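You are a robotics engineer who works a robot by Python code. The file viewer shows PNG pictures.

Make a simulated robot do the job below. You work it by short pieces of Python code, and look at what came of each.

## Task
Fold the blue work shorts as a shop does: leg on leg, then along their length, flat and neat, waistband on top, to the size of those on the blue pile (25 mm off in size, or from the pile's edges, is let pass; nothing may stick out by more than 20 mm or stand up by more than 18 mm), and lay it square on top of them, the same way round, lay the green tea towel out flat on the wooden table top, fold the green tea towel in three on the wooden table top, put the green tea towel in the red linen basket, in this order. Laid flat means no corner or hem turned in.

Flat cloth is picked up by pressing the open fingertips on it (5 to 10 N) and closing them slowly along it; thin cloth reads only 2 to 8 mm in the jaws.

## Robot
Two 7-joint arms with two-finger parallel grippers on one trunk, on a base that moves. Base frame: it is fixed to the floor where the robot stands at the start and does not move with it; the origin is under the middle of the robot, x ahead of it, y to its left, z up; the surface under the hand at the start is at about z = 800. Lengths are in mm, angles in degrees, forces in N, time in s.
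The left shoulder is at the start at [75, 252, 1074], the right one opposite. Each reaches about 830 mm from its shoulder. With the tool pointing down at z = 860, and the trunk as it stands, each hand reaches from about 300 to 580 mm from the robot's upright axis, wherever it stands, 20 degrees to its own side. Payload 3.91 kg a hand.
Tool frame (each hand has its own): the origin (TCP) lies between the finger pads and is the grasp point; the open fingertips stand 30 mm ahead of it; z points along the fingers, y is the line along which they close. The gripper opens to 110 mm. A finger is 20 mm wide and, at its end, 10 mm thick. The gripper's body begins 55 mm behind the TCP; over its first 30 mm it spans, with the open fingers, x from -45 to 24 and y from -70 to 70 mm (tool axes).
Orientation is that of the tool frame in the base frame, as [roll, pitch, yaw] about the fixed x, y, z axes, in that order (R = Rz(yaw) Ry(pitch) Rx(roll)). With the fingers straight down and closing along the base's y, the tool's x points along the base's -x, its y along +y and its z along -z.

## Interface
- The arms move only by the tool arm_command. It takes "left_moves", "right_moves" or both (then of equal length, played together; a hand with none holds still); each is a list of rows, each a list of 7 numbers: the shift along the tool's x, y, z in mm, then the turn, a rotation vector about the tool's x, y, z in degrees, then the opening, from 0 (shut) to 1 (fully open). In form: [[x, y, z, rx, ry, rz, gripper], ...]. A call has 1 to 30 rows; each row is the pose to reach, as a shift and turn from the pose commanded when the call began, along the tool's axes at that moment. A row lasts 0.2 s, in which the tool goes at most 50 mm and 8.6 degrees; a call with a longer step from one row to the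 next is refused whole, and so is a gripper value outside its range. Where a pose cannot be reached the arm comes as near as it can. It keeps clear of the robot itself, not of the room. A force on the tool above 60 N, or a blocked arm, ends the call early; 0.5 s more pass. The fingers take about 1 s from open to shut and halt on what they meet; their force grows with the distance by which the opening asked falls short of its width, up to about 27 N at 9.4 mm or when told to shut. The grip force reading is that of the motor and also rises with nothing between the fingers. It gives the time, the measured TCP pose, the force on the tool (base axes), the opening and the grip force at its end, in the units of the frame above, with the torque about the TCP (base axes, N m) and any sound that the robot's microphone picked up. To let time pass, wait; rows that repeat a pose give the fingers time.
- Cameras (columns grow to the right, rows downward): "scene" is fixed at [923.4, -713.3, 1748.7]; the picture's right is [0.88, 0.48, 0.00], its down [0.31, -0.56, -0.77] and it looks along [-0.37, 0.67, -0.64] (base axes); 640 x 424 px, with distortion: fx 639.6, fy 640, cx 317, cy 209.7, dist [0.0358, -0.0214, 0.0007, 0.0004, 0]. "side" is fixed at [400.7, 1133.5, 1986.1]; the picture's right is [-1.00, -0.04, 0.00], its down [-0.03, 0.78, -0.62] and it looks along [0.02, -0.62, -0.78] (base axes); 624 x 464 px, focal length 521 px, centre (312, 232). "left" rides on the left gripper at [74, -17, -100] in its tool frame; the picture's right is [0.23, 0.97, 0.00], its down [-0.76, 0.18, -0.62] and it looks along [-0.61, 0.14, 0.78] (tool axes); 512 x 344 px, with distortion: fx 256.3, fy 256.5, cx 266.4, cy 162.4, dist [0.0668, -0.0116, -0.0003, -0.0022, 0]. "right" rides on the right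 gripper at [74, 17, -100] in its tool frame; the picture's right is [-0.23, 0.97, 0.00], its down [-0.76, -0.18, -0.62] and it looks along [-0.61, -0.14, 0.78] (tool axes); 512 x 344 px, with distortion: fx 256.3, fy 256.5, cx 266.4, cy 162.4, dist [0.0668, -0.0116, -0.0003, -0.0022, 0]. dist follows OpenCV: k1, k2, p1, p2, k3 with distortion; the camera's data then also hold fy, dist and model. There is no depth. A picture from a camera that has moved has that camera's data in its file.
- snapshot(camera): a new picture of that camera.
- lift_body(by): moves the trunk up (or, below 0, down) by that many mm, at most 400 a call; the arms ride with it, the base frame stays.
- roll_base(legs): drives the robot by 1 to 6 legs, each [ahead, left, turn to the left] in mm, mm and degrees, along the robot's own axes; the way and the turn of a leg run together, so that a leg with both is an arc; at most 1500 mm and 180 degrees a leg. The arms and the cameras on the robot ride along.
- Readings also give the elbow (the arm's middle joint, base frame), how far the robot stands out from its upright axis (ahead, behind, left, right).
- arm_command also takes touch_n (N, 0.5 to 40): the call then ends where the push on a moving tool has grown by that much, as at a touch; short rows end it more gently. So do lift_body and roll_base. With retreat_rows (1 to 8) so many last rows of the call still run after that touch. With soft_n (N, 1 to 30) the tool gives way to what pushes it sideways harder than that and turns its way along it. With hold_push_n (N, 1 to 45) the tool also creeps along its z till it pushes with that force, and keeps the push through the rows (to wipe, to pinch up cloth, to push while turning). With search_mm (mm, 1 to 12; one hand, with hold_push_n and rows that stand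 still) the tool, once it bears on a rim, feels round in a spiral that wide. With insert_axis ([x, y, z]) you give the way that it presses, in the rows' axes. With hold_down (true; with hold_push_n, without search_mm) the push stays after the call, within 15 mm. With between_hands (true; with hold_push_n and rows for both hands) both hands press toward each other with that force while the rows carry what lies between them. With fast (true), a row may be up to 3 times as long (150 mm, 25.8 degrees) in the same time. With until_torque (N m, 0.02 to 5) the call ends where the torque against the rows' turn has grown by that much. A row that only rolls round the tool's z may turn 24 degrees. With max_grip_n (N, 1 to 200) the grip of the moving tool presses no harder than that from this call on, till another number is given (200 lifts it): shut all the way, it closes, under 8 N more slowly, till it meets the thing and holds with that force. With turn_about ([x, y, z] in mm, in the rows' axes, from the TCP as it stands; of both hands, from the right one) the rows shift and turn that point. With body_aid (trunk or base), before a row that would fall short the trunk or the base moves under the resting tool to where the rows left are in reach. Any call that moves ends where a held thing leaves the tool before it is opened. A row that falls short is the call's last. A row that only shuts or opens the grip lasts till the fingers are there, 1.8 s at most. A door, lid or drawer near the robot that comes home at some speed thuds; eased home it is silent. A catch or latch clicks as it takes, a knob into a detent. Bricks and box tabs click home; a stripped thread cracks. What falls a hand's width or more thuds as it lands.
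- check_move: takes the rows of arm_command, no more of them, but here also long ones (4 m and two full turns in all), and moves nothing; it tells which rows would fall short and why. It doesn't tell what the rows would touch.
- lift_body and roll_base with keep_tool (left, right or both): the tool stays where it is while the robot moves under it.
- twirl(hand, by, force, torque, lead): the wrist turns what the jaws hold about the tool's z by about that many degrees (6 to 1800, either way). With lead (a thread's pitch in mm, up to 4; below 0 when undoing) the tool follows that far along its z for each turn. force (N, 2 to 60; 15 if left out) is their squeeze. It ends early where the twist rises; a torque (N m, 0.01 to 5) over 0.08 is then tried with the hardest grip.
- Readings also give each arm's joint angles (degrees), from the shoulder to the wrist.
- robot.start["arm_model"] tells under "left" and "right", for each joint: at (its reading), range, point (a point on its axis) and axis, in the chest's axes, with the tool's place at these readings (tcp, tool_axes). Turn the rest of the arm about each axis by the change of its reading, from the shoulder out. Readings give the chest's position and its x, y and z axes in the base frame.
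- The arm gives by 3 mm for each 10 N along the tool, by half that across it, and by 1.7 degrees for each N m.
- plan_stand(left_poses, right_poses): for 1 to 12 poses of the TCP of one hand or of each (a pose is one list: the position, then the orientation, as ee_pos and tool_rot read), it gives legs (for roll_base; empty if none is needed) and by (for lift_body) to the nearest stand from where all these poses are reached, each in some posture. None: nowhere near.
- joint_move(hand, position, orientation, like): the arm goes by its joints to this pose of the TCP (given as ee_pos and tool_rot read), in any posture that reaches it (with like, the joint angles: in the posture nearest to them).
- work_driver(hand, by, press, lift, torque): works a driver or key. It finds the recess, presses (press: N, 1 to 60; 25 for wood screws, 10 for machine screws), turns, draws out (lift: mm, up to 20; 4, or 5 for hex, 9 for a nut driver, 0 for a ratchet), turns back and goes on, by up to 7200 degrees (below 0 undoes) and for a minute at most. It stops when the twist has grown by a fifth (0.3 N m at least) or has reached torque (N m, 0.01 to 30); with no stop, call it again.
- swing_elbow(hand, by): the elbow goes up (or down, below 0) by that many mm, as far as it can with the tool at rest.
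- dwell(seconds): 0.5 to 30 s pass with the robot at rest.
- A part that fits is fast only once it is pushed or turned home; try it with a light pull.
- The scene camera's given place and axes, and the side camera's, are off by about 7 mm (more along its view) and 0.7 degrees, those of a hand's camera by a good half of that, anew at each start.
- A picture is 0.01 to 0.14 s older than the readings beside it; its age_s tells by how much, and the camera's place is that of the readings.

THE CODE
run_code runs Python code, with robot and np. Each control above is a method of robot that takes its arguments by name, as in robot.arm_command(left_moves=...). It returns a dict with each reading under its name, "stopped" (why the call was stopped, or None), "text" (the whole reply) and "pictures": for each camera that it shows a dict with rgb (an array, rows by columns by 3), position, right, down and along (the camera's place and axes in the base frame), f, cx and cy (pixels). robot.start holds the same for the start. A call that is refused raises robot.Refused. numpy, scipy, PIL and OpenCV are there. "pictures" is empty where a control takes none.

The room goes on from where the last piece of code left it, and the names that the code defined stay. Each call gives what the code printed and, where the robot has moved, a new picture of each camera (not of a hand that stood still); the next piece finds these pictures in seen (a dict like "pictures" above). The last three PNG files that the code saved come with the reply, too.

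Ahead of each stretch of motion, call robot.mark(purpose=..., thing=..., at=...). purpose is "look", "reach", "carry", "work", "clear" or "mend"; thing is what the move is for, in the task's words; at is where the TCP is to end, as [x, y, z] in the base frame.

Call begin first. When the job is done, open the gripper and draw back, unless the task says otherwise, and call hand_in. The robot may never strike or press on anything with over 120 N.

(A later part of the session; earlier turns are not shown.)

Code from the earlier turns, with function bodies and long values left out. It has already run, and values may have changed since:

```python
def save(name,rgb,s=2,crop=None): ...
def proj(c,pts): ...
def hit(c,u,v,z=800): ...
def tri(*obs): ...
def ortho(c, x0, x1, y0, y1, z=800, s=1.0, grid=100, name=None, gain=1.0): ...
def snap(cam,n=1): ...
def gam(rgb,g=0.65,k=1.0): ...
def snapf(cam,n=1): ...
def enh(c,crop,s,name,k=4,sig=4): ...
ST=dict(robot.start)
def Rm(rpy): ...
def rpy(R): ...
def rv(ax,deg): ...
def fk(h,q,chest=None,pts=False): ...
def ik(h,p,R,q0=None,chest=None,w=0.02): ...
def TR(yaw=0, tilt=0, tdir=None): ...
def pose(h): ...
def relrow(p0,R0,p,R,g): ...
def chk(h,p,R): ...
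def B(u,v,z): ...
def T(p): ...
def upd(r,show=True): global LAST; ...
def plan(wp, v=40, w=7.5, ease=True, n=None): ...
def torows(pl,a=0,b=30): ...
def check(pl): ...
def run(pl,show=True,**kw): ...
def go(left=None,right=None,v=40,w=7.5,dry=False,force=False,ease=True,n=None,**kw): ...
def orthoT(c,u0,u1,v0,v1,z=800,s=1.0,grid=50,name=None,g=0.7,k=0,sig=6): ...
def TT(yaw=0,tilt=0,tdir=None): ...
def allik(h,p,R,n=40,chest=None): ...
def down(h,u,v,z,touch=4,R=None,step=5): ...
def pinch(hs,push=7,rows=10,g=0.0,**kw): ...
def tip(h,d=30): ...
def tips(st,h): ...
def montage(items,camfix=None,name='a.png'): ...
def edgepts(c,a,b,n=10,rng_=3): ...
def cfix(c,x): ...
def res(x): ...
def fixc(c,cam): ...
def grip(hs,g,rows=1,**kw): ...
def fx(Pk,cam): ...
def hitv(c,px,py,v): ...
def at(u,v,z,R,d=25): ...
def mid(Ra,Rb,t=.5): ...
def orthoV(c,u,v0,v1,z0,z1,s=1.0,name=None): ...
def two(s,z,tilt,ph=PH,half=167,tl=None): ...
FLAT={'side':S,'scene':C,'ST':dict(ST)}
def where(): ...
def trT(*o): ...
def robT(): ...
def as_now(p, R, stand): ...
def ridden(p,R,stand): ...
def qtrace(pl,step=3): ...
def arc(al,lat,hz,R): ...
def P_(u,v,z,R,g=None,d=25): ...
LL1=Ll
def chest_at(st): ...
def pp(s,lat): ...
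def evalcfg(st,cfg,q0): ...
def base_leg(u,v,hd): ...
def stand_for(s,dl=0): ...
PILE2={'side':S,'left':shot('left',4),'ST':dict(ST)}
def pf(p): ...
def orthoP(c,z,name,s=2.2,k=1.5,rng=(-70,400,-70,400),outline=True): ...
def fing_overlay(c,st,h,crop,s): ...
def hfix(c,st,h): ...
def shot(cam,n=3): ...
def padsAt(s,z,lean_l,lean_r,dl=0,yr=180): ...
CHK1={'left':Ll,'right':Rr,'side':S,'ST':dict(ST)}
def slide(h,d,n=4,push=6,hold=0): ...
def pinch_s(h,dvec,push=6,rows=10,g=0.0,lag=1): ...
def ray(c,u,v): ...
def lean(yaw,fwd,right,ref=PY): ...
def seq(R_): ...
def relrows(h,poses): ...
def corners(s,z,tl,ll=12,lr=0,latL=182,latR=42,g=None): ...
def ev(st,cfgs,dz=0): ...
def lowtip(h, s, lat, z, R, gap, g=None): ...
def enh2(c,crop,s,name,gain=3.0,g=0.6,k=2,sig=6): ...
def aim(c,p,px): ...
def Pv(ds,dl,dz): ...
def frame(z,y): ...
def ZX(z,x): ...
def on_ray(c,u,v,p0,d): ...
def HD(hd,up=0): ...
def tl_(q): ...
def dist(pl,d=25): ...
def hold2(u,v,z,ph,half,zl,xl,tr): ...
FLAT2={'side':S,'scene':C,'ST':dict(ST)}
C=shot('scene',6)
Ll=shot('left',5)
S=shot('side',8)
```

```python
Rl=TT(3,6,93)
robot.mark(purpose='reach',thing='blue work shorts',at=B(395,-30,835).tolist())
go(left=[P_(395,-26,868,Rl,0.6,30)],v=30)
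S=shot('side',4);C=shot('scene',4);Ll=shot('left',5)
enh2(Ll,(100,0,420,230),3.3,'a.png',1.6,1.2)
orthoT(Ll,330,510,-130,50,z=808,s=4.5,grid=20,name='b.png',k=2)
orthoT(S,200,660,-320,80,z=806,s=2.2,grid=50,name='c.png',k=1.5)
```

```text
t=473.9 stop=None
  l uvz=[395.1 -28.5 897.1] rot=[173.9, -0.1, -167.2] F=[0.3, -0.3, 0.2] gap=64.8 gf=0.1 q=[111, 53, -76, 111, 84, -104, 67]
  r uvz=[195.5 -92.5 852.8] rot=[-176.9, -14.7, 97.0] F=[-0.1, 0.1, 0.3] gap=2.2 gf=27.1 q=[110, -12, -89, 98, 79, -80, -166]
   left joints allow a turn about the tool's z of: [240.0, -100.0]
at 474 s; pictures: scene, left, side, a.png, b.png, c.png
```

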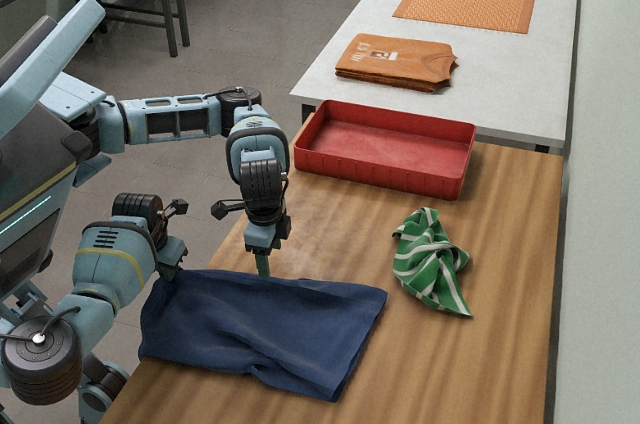

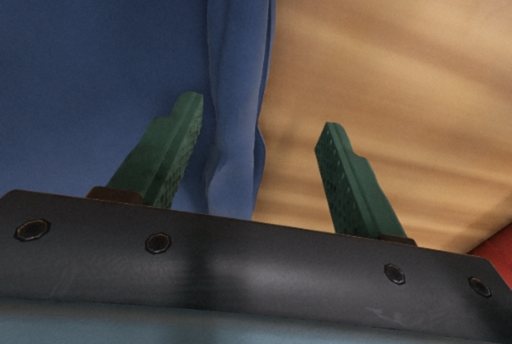

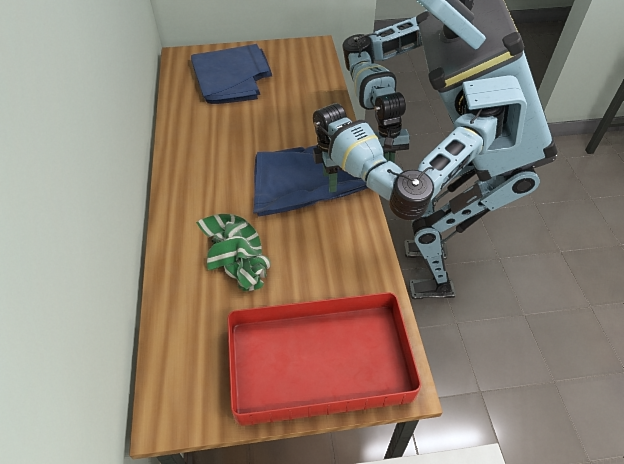

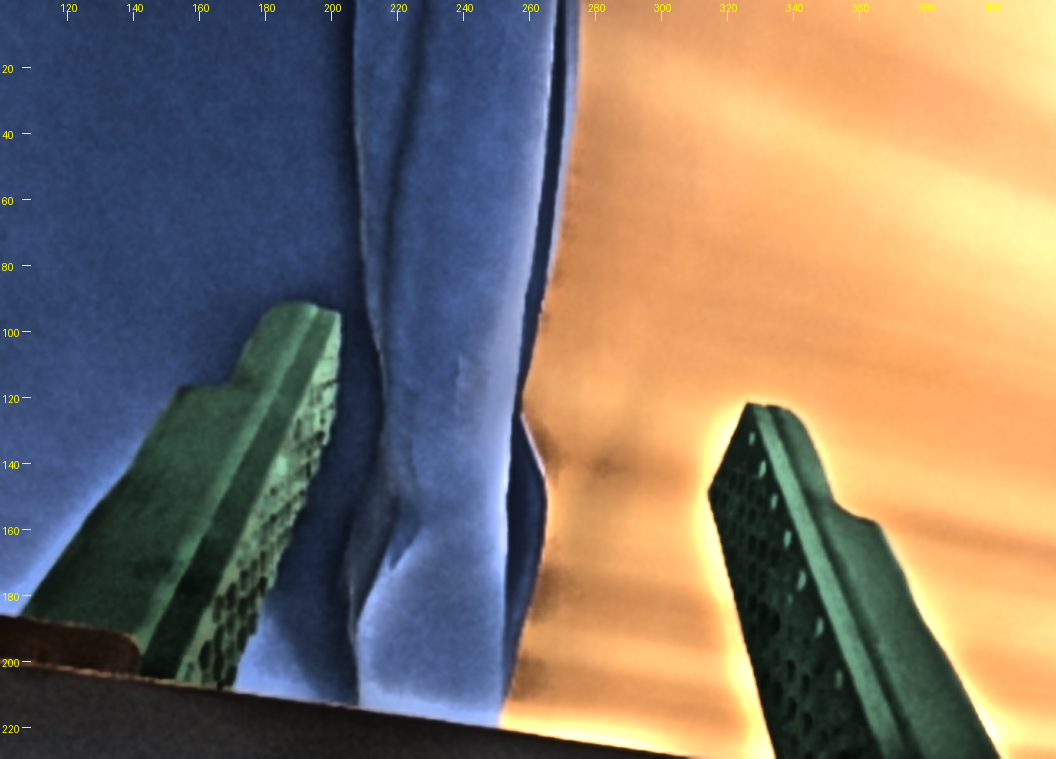

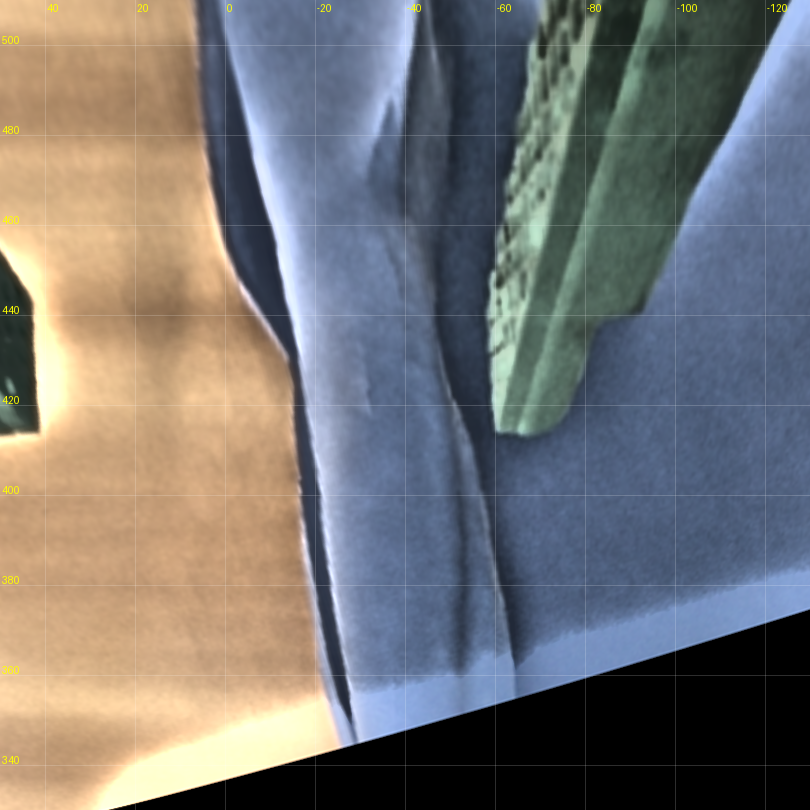

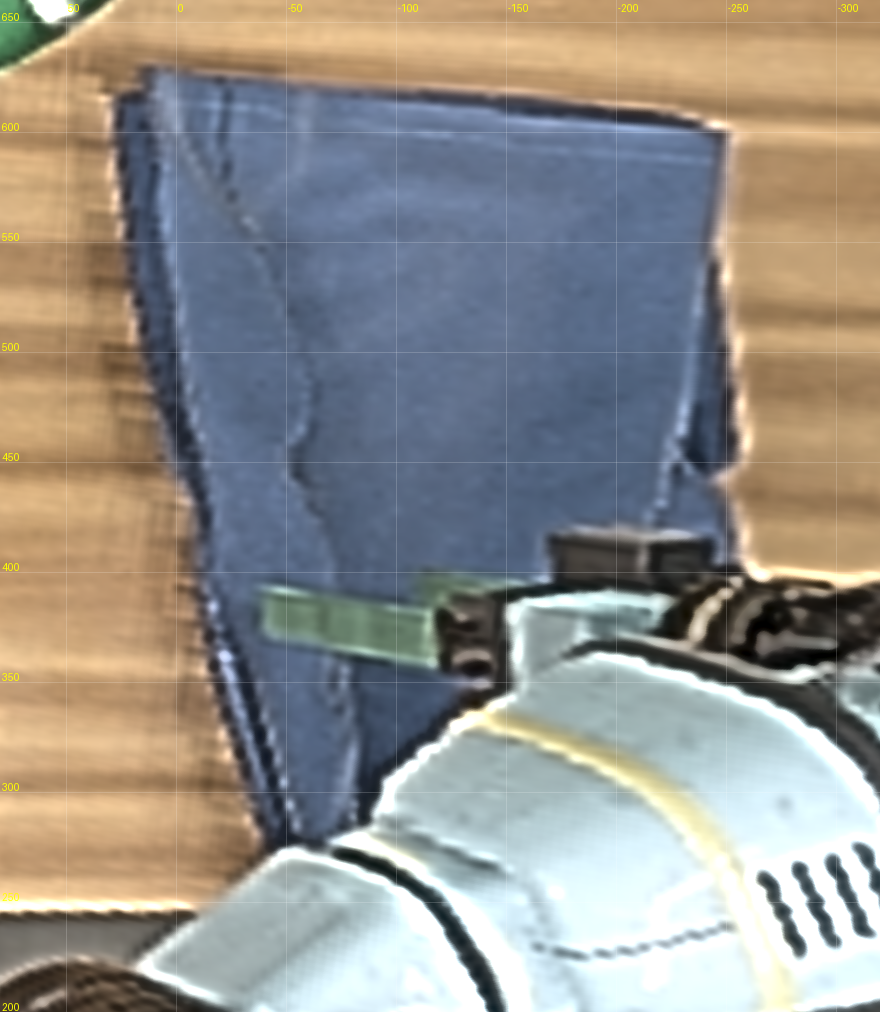

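```python
Rl=TT(4,5,94)
go(left=[P_(395,-40,838,Rl,0.58,30)],v=20)
q=T(at(395,-40,795,Rl,30));down('left',*q,touch=5,step=4);print(T(tip('left')))
Ll=shot('left',2);enh2(Ll,(120,0,400,220),3,'a.png',1.6,1.2)
```

```text
t=475.1 stop=None
  l uvz=[395.4 -42.8 868.1] rot=[174.9, 0.2, -166.4] F=[0.4, 0.2, 0.3] gap=64.8 gf=0.1 q=[108, 52, -76, 110, 81, -100, 69]
  r uvz=[195.5 -92.5 852.8] rot=[-176.9, -14.7, 97.0] F=[-0.1, 0.1, 0.4] gap=2.2 gf=27.3 q=[110, -12, -89, 98, 79, -80, -166]
   left joints allow a turn about the tool's z of: [240.0, -100.0]
t=477.7 stop=stopped in row 10 (left hand): the force on the tool changed by as much as was asked; the commanded pose now lies on the row's line, as far along as the tool got
  l uvz=[395.2 -43.3 837. ] rot=[175.1, 0.2, -166.4] F=[0.2, 0.7, 2.3] gap=64.5 gf=0.1 q=[104, 52, -78, 110, 78, -97, 69]
  r uvz=[195.2 -92.5 852.8] rot=[-176.9, -14.7, 97.0] F=[-0.4, -0.3, 0.5] gap=2.2 gf=26.4 q=[110, -12, -89, 98, 79, -80, -166]
   left joints allow a turn about the tool's z of: [240.0, -100.0] | stopped in row 10 (left hand): the force on the tool changed by as much as was asked; the commanded pose now lies on the row's line, as far along as the tool got
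[395.08383821 -40.73460276 807.10982322]
at 478 s; pictures: scene, left, side, a.png
```

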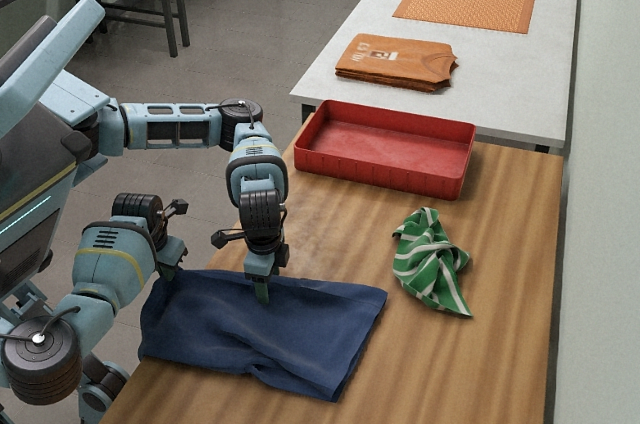

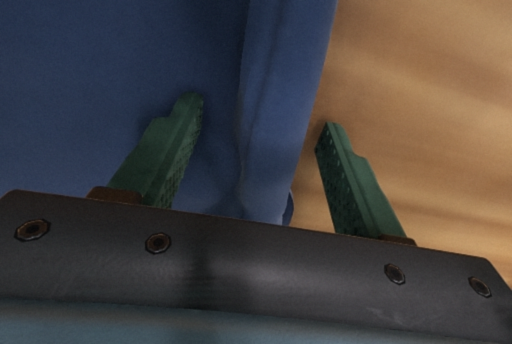

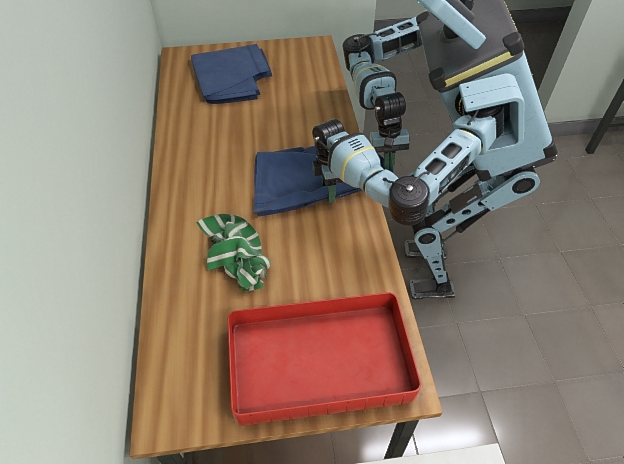

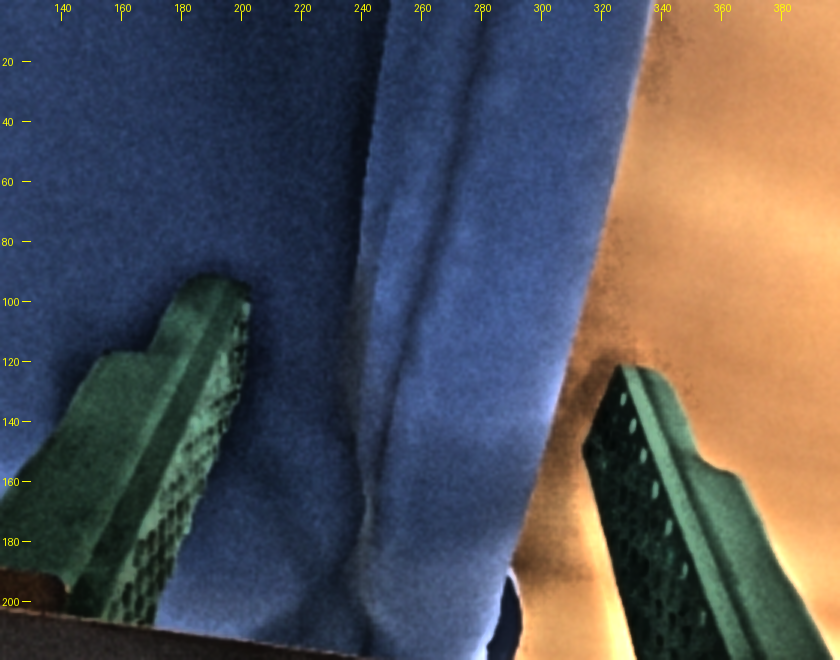

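```python
robot.mark(purpose='work',thing='blue work shorts',at=ST['left_ee_pos'])
pinch('left',8,rows=9)
S=shot('side',3);C=shot('scene',5);Ll=shot('left',3)
enh2(Ll,(120,0,400,220),3,'a.png',1.6,1.2)
enh2(C,(120,250,400,415),4.2,'b.png',1.7,1.0)
orthoT(C,140,660,-320,80,z=815,s=1.8,grid=50,name='c.png',k=1)
```

```text
t=481.9 stop=None
  l uvz=[395.7 -42.6 833.7] rot=[175.1, 0.2, -166.3] F=[0.4, -0.4, 6.7] gap=4.3 gf=27.1 q=[104, 52, -78, 110, 78, -97, 69]
  r uvz=[195.2 -92.6 852.9] rot=[-176.9, -14.7, 97.0] F=[-0.2, 0.0, 0.4] gap=2.2 gf=26.7 q=[110, -12, -89, 98, 79, -80, -166]
   left joints allow a turn about the tool's z of: [240.0, -100.0]
at 482 s; pictures: scene, left, side, a.png, b.png, c.png
```

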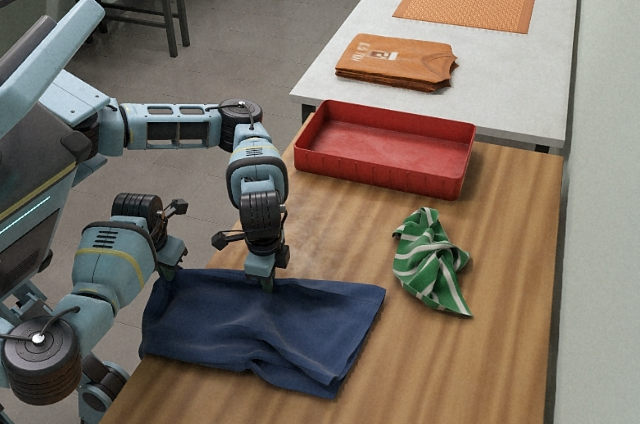

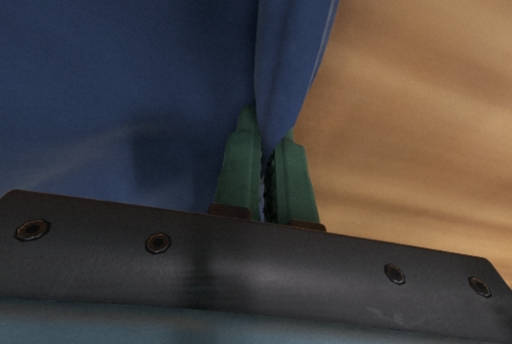

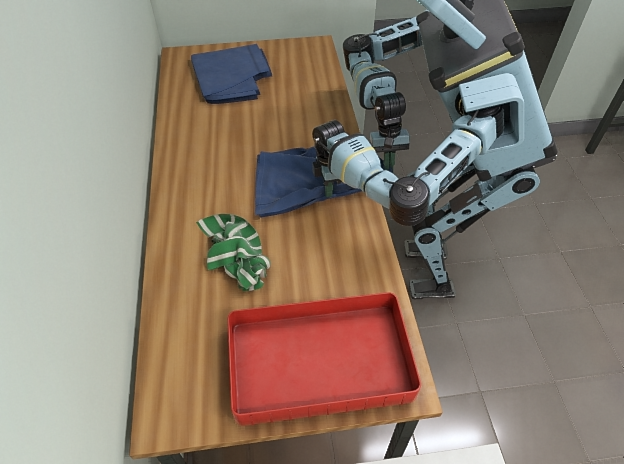

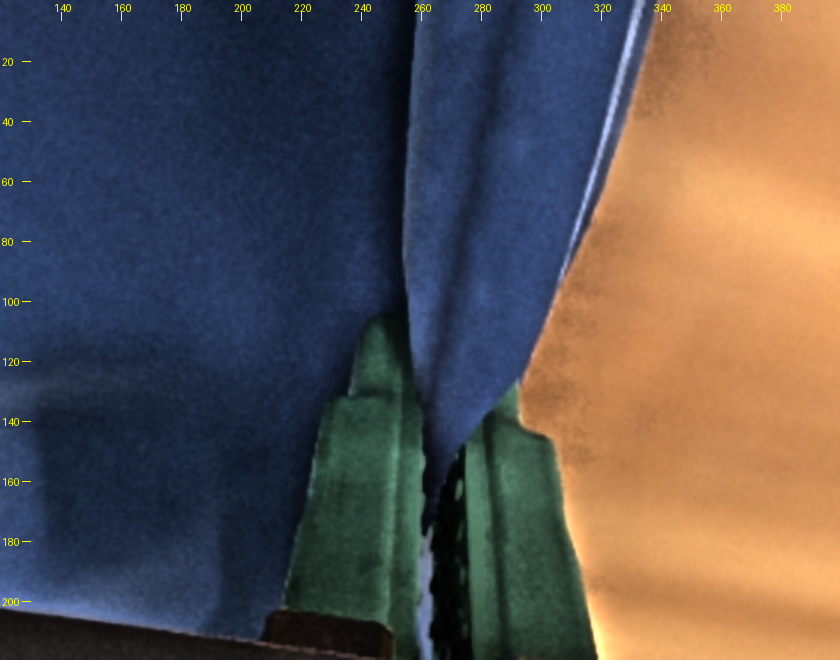

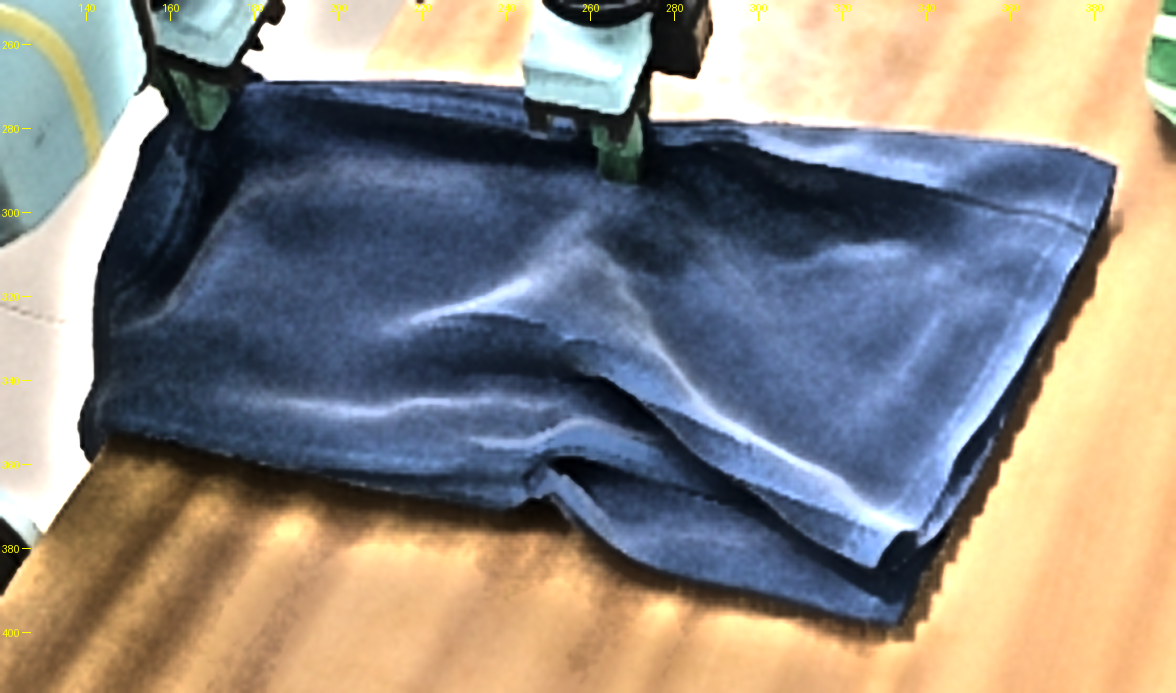

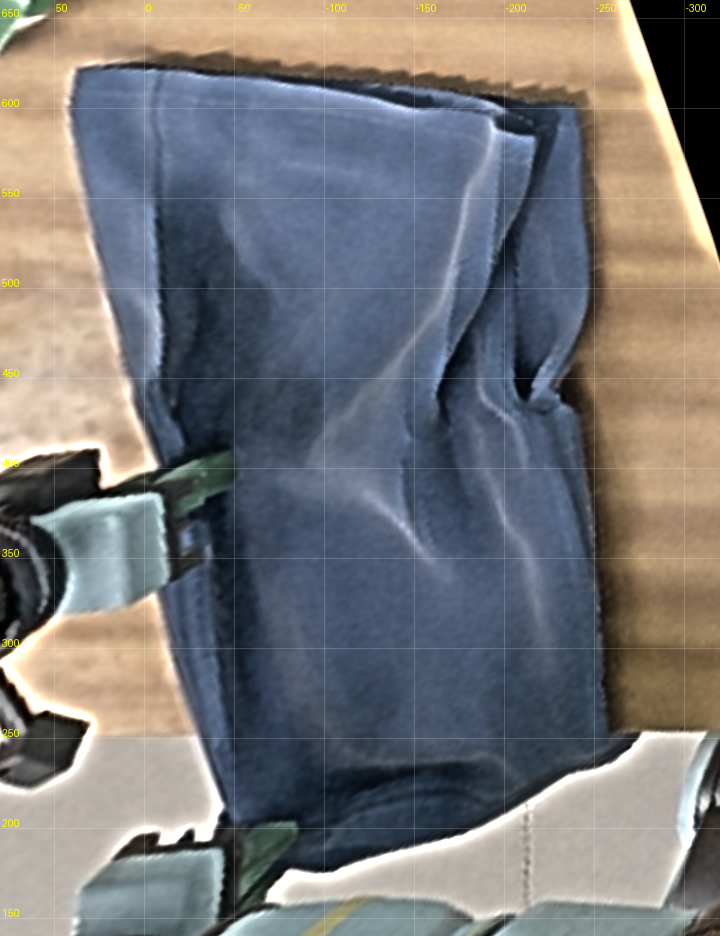

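```python
for nm in('PILE1','PILE2','PILE3'):
    d=globals()[nm];print(nm,list(d.keys()),[d['ST'].get(k) for k in('left_finger_gap','right_finger_gap')] if 'ST' in d else None)
S=shot('side',10);Ll=shot('left',8)
enh2(S,(290,165,370,225),13,'a.png',1.6,1.2)
enh2(Ll,(230,0,360,200),5,'b.png',1.8,1.4)
if 'left' in PILE2: enh2(PILE2['left'],(160,0,400,210),4,'c.png',1.8,1.2)
```

```text
PILE1 ['left', 'ST'] [55.2, 3.4]
PILE2 ['side', 'left', 'ST'] [7.8, 6.5]
PILE3 ['side', 'left', 'right', 'ST'] [7.8, 6.5]
at 482 s; pictures: a.png, b.png, c.png
```

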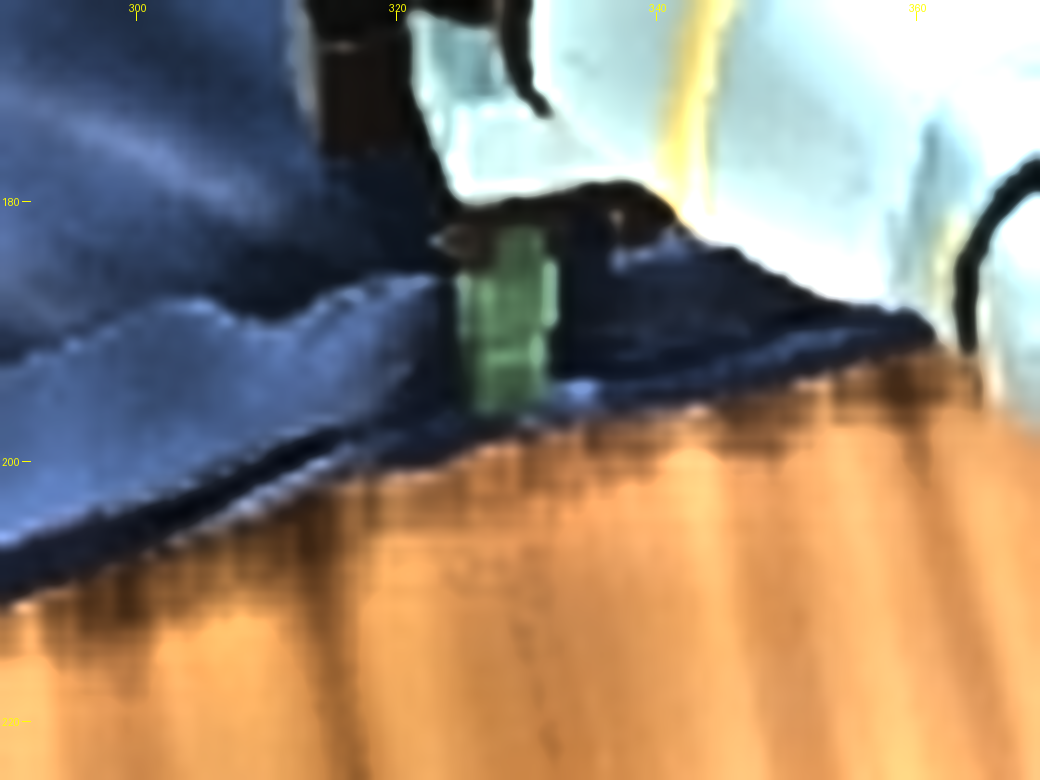

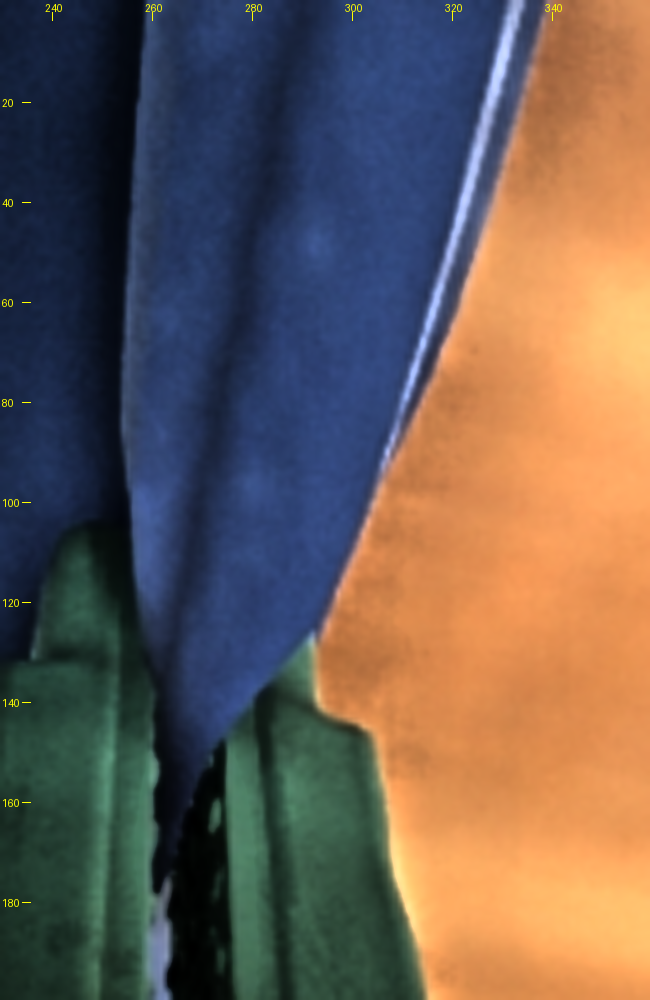

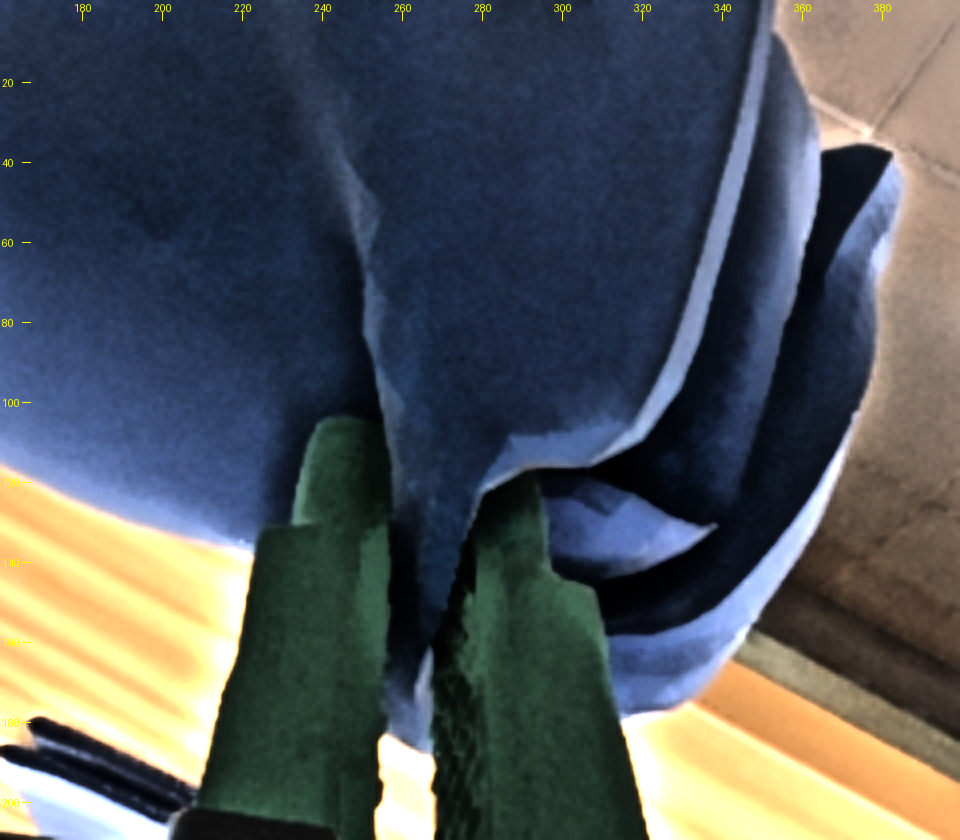

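```python
robot.mark(purpose='clear',thing='blue work shorts',at=B(203,-90,830).tolist())
go(right=[P_(203,-84,806,TT(268,13,100))],v=12)
grip('right',0.26)
Rr_=TT(178,3,268)
robot.mark(purpose='reach',thing='blue work shorts',at=B(374,-225,835).tolist())
Rw=[P_(196,-98,885,TT(262,12,100),0.35),P_(275,-215,915,TT(222,3,120),0.5),P_(374,-232,878,Rr_,0.55,30)]
pl=go(right=Rw,v=32,dry=True);qtrace(pl,5)
go(right=Rw,v=32)
S=shot('side',4);C=shot('scene',4);Rr=shot('right',5)
enh2(Rr,(100,0,420,230),3.3,'a.png',1.6,1.2)
orthoT(Rr,250,450,-330,-130,z=810,s=4,grid=20,name='b.png',k=2)
enh2(C,(100,250,400,420),4,'c.png',1.7,1.0)
```

```text
t=483.0 stop=None
  l uvz=[395.7 -42.6 833.6] rot=[175.1, 0.2, -166.3] F=[0.3, -0.6, 7.3] gap=4.3 gf=26.8 q=[104, 52, -78, 110, 77, -97, 69]
  r uvz=[203.6 -89.6 830.2] rot=[-177.2, -13.0, 97.2] F=[-0.3, 0.3, 0.7] gap=2.2 gf=27.4 q=[109, -13, -92, 95, 78, -79, -168]
   right joints allow a turn about the tool's z of: [260.0, 0.0]
t=484.6 stop=None
  l uvz=[395.8 -42.6 833.6] rot=[175.1, 0.2, -166.3] F=[0.4, -0.4, 7.1] gap=4.3 gf=26.5 q=[104, 52, -78, 110, 77, -97, 69]
  r uvz=[204.2 -89.5 829.6] rot=[-177.4, -12.6, 97.3] F=[-0.7, -0.2, 0.5] gap=29.1 gf=0.0 q=[109, -14, -92, 94, 78, -79, -168]
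   right joints allow a turn about the tool's z of: [260.0, 0.0]
rows 16 CHECK: every row is in reach
r 0 [ 110.  -14.  -91.   95.   79.  -80. -167.] 0.0 0.0 elb [ 237. -439. 1014.]
r 5 [ 118.   -6.  -81.  103.   89.  -92. -143.] 0.0 0.0 elb [ 248. -484. 1066.]
r 10 [ 121.    1.  -82.   93.   91.  -98. -124.] 0.0 0.0 elb [ 248. -524. 1081.]
r 15 [ 120.   -3.  -85.   77.   87.  -97. -107.] 0.0 0.0 elb [ 249. -502. 1075.]
t=488.3 stop=None
  l uvz=[395.7 -42.6 833.6] rot=[175.1, 0.2, -166.3] F=[0.3, -0.2, 7.0] gap=4.3 gf=26.9 q=[104, 52, -77, 110, 78, -97, 69]
  r uvz=[ 375.6 -229.7  907.4] rot=[177.2, 0.3, 7.9] F=[0.0, 0.3, 0.2] gap=60.5 gf=0.1 q=[120, -3, -84, 76, 87, -98, -107]
   right joints allow a turn about the tool's z of: [280.0, -60.0]
at 488 s; pictures: scene, right, side, a.png, b.png, c.png
```

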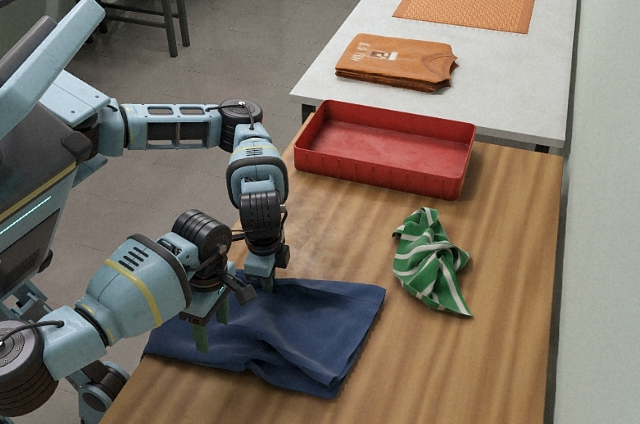

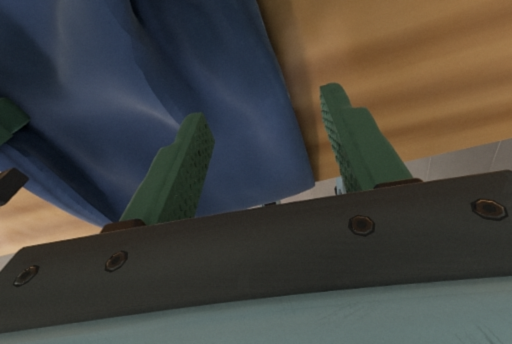

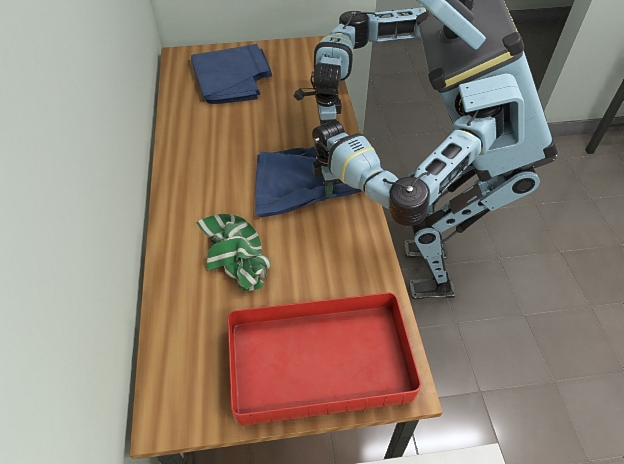

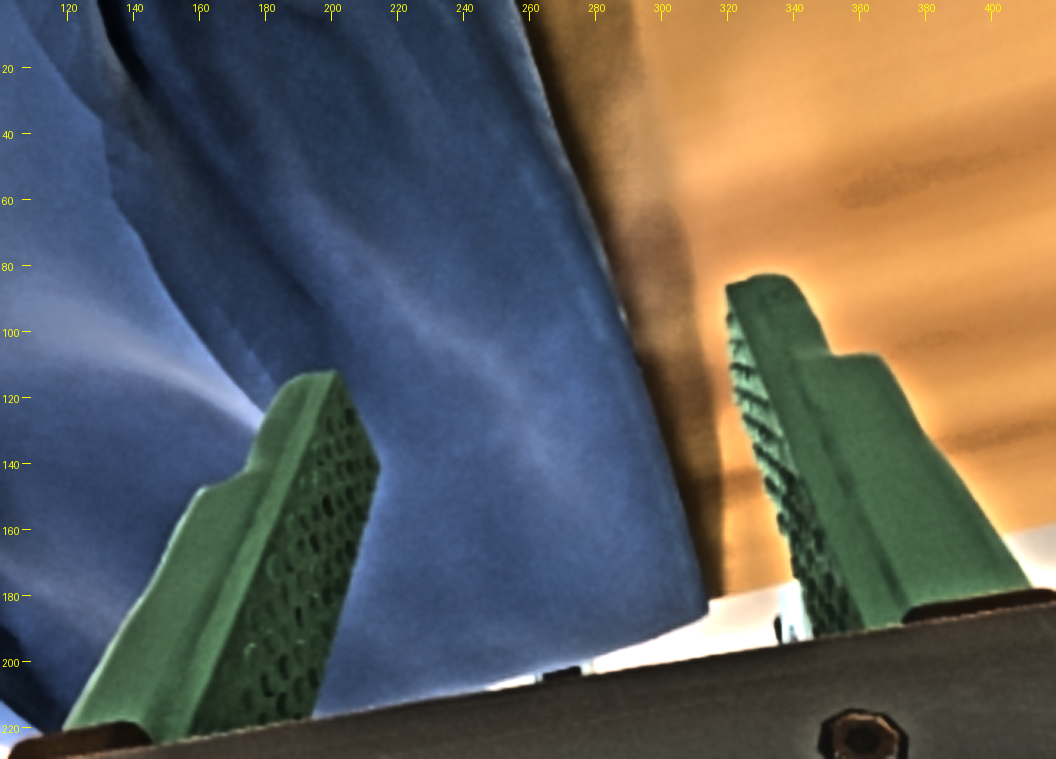

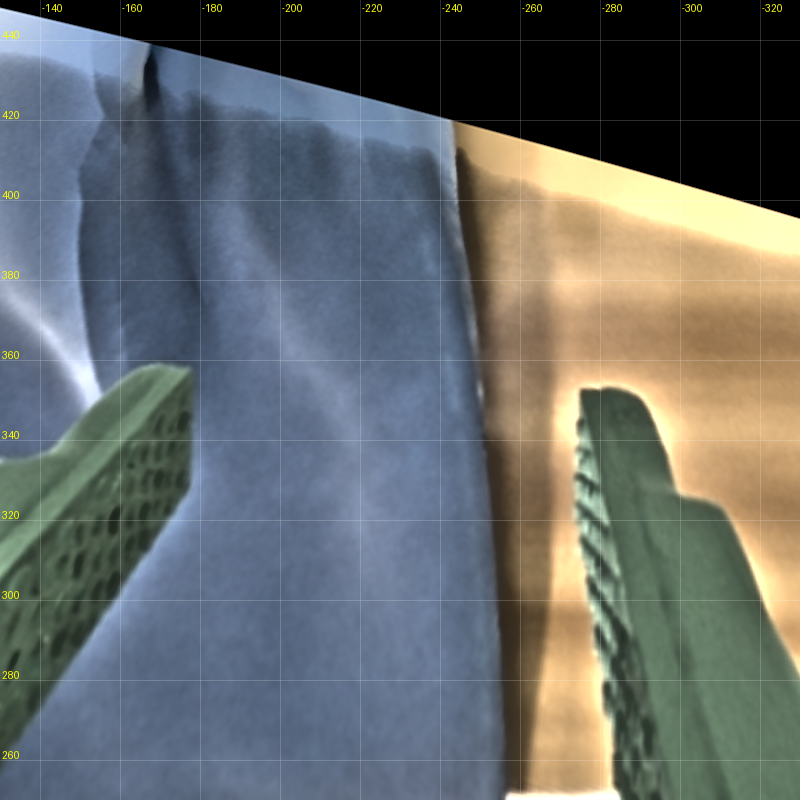

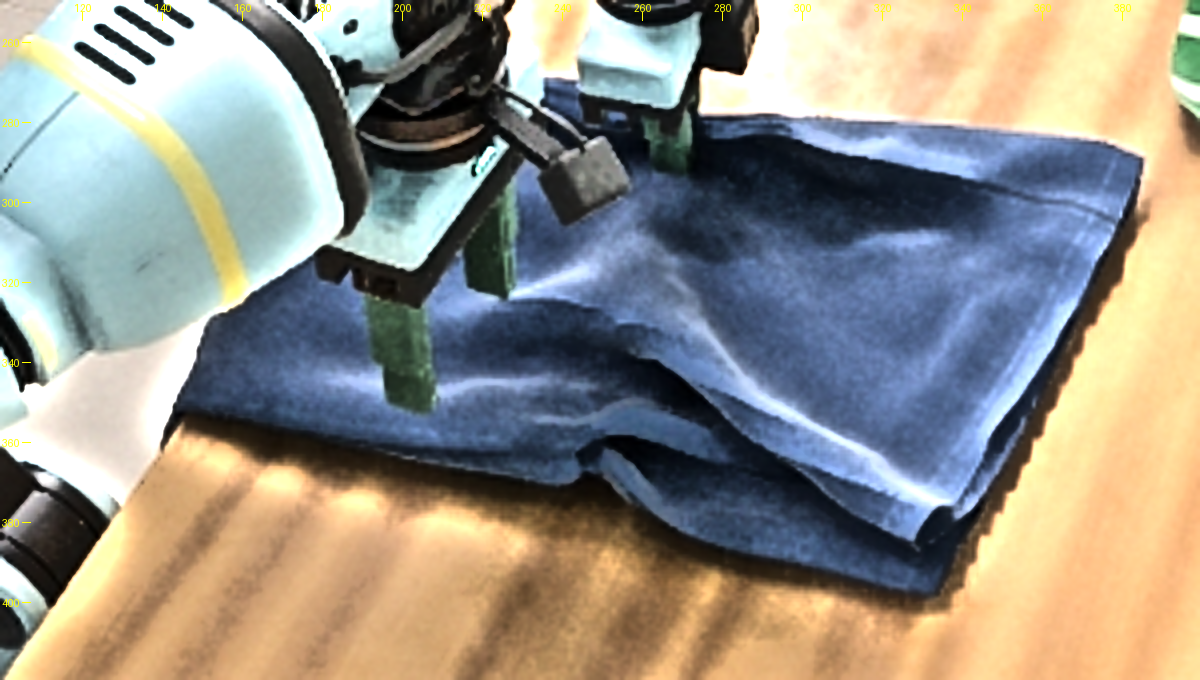

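```python
Rr_=TT(178,1,268)
go(right=[P_(374,-227,842,Rr_,0.53,30)],v=20)
q=T(at(374,-227,796,Rr_,30));down('right',*q,touch=5,step=4);print(T(tip('right')))
Rr=shot('right',2);enh2(Rr,(120,0,400,220),3,'a.png',1.6,1.2)
robot.mark(purpose='work',thing='blue work shorts',at=ST['right_ee_pos'])
pinch_s('right',B(0,3,0),push=7,rows=8,lag=0)
S=shot('side',3);C=shot('scene',4);Rr=shot('right',3)
enh2(Rr,(100,0,420,230),3,'b.png',1.6,1.2)
enh2(C,(100,250,400,420),4,'c.png',1.7,1.0)
```

```text
t=489.4 stop=None
  l uvz=[395.8 -42.6 833.6] rot=[175.1, 0.2, -166.3] F=[0.2, -0.2, 7.3] gap=4.3 gf=27.0 q=[104, 52, -77, 110, 78, -97, 69]
  r uvz=[ 373.9 -226.8  871.8] rot=[178.9, 0.0, 7.6] F=[0.1, -0.5, 0.7] gap=57.7 gf=0.0 q=[117, -2, -87, 77, 85, -93, -106]
   right joints allow a turn about the tool's z of: [280.0, -60.0]
t=492.3 stop=stopped in row 12 (right hand): the force on the tool changed by as much as was asked; the commanded pose now lies on the row's line, as far along as the tool got
  l uvz=[395.4 -42.5 834.3] rot=[175.1, 0.3, -166.3] F=[0.3, -0.2, 1.9] gap=4.3 gf=27.5 q=[104, 52, -77, 110, 78, -97, 69]
  r uvz=[ 373.7 -226.6  835.6] rot=[179.1, 0.0, 7.6] F=[0.3, 0.3, 2.9] gap=57.7 gf=0.1 q=[113, -2, -89, 77, 82, -90, -107]
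   right joints allow a turn about the tool's z of: [290.0, -60.0] | stopped in row 12 (right hand): the force on the tool changed by as much as was asked; the commanded pose now lies on the row's line, as far along as the tool got
[ 373.64549647 -227.06867228  805.60370103]
t=495.0 stop=None
  l uvz=[395.7 -42.7 834.4] rot=[175.2, 0.3, -166.3] F=[-0.3, -1.1, 1.9] gap=4.3 gf=27.0 q=[104, 52, -77, 110, 78, -97, 68]
  r uvz=[ 373.5 -223.2  834.7] rot=[179.0, -0.3, 7.9] F=[0.5, -0.2, 7.4] gap=4.3 gf=16.8 q=[113, -3, -89, 76, 81, -90, -107]
   right joints allow a turn about the tool's z of: [290.0, -60.0]
at 495 s; pictures: scene, right, side, a.png, b.png, c.png
```

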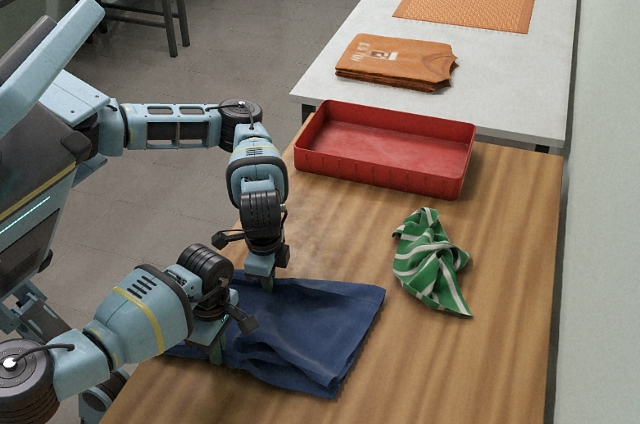

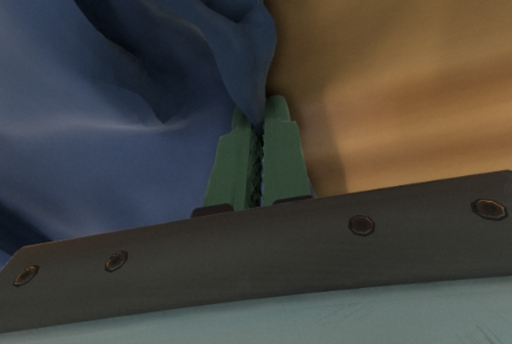

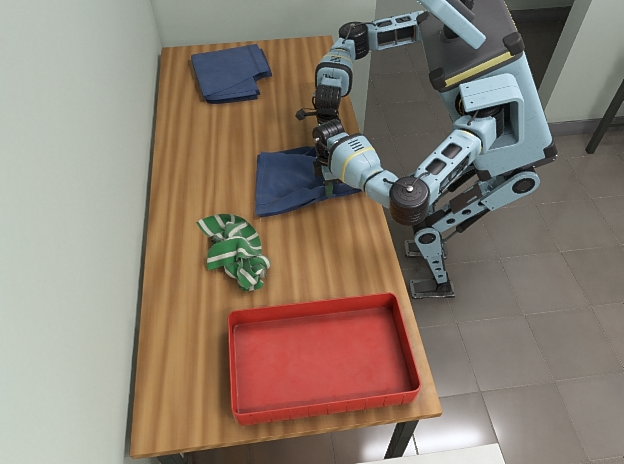

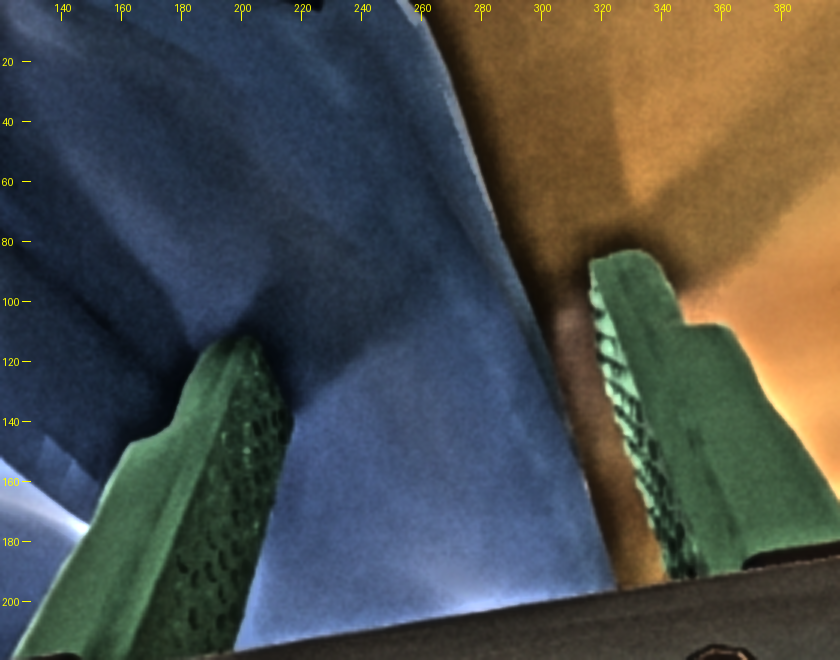

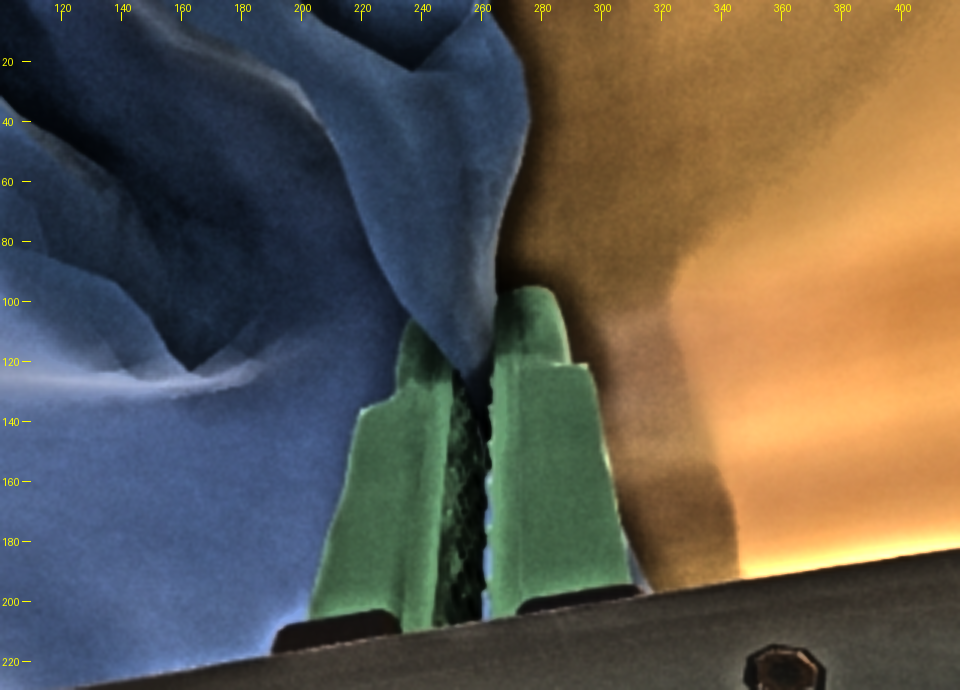

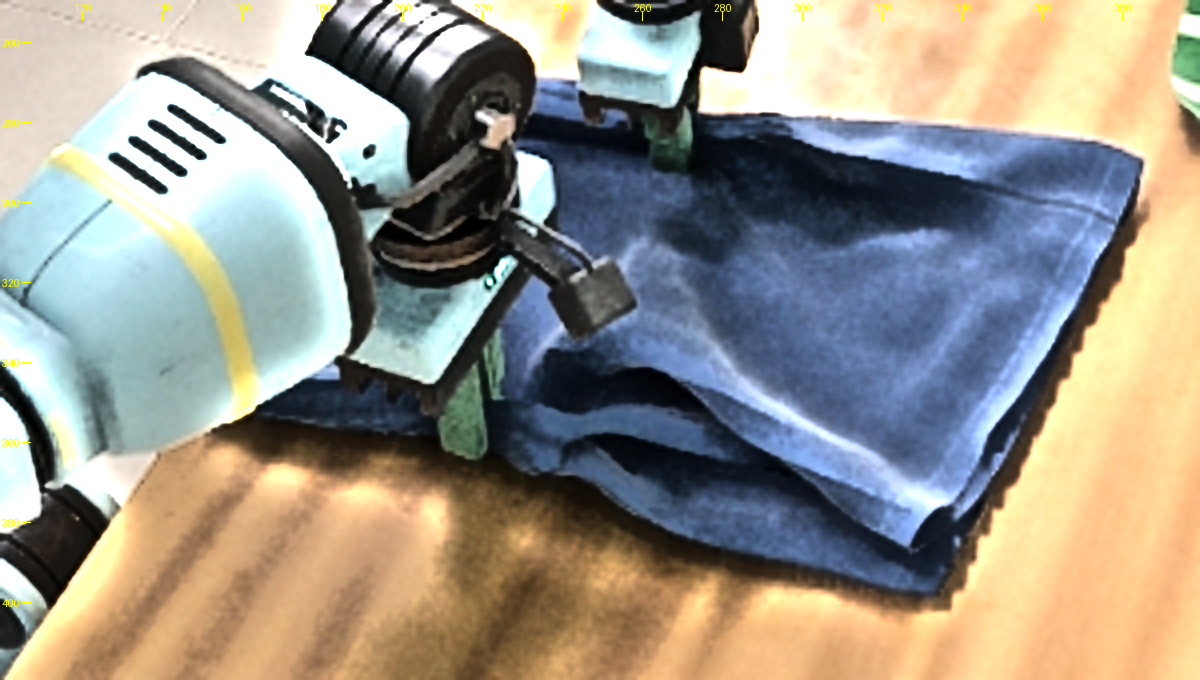

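```python
robot.mark(purpose='mend',thing='blue work shorts',at=B(395,-14,834).tolist())
Rl=TT(4,0.5,94)
print(T(tip('left')))
go(left=[P_(394,-26,804.3,TT(4,1.5,94),0.30,30),P_(393,-11,804.3,Rl,0.58,30)],n=8,ease=False)
S=shot('side',6);C=shot('scene',4);Ll=shot('left',4)
enh2(Ll,(120,0,420,220),3.4,'a.png',1.6,1.2)
enh2(S,(290,165,370,225),13,'b.png',1.6,1.2)
orthoT(Ll,330,470,-110,50,z=808,s=5,grid=20,name='c.png',k=2)
```

```text
[395.64729124 -40.16053713 804.50562401]
t=497.1 stop=None
  l uvz=[392.4 -11.9 833.9] rot=[179.5, 0.2, -166.2] F=[0.2, -1.2, 2.1] gap=64.2 gf=0.6 q=[102, 58, -75, 111, 80, -92, 64]
  r uvz=[ 373.5 -223.2  834.7] rot=[179.0, -0.3, 7.9] F=[0.5, -0.2, 7.2] gap=4.3 gf=17.3 q=[113, -3, -89, 76, 81, -90, -107]
   left joints allow a turn about the tool's z of: [230.0, -110.0]
at 497 s; pictures: scene, left, side, a.png, b.png, c.png
```

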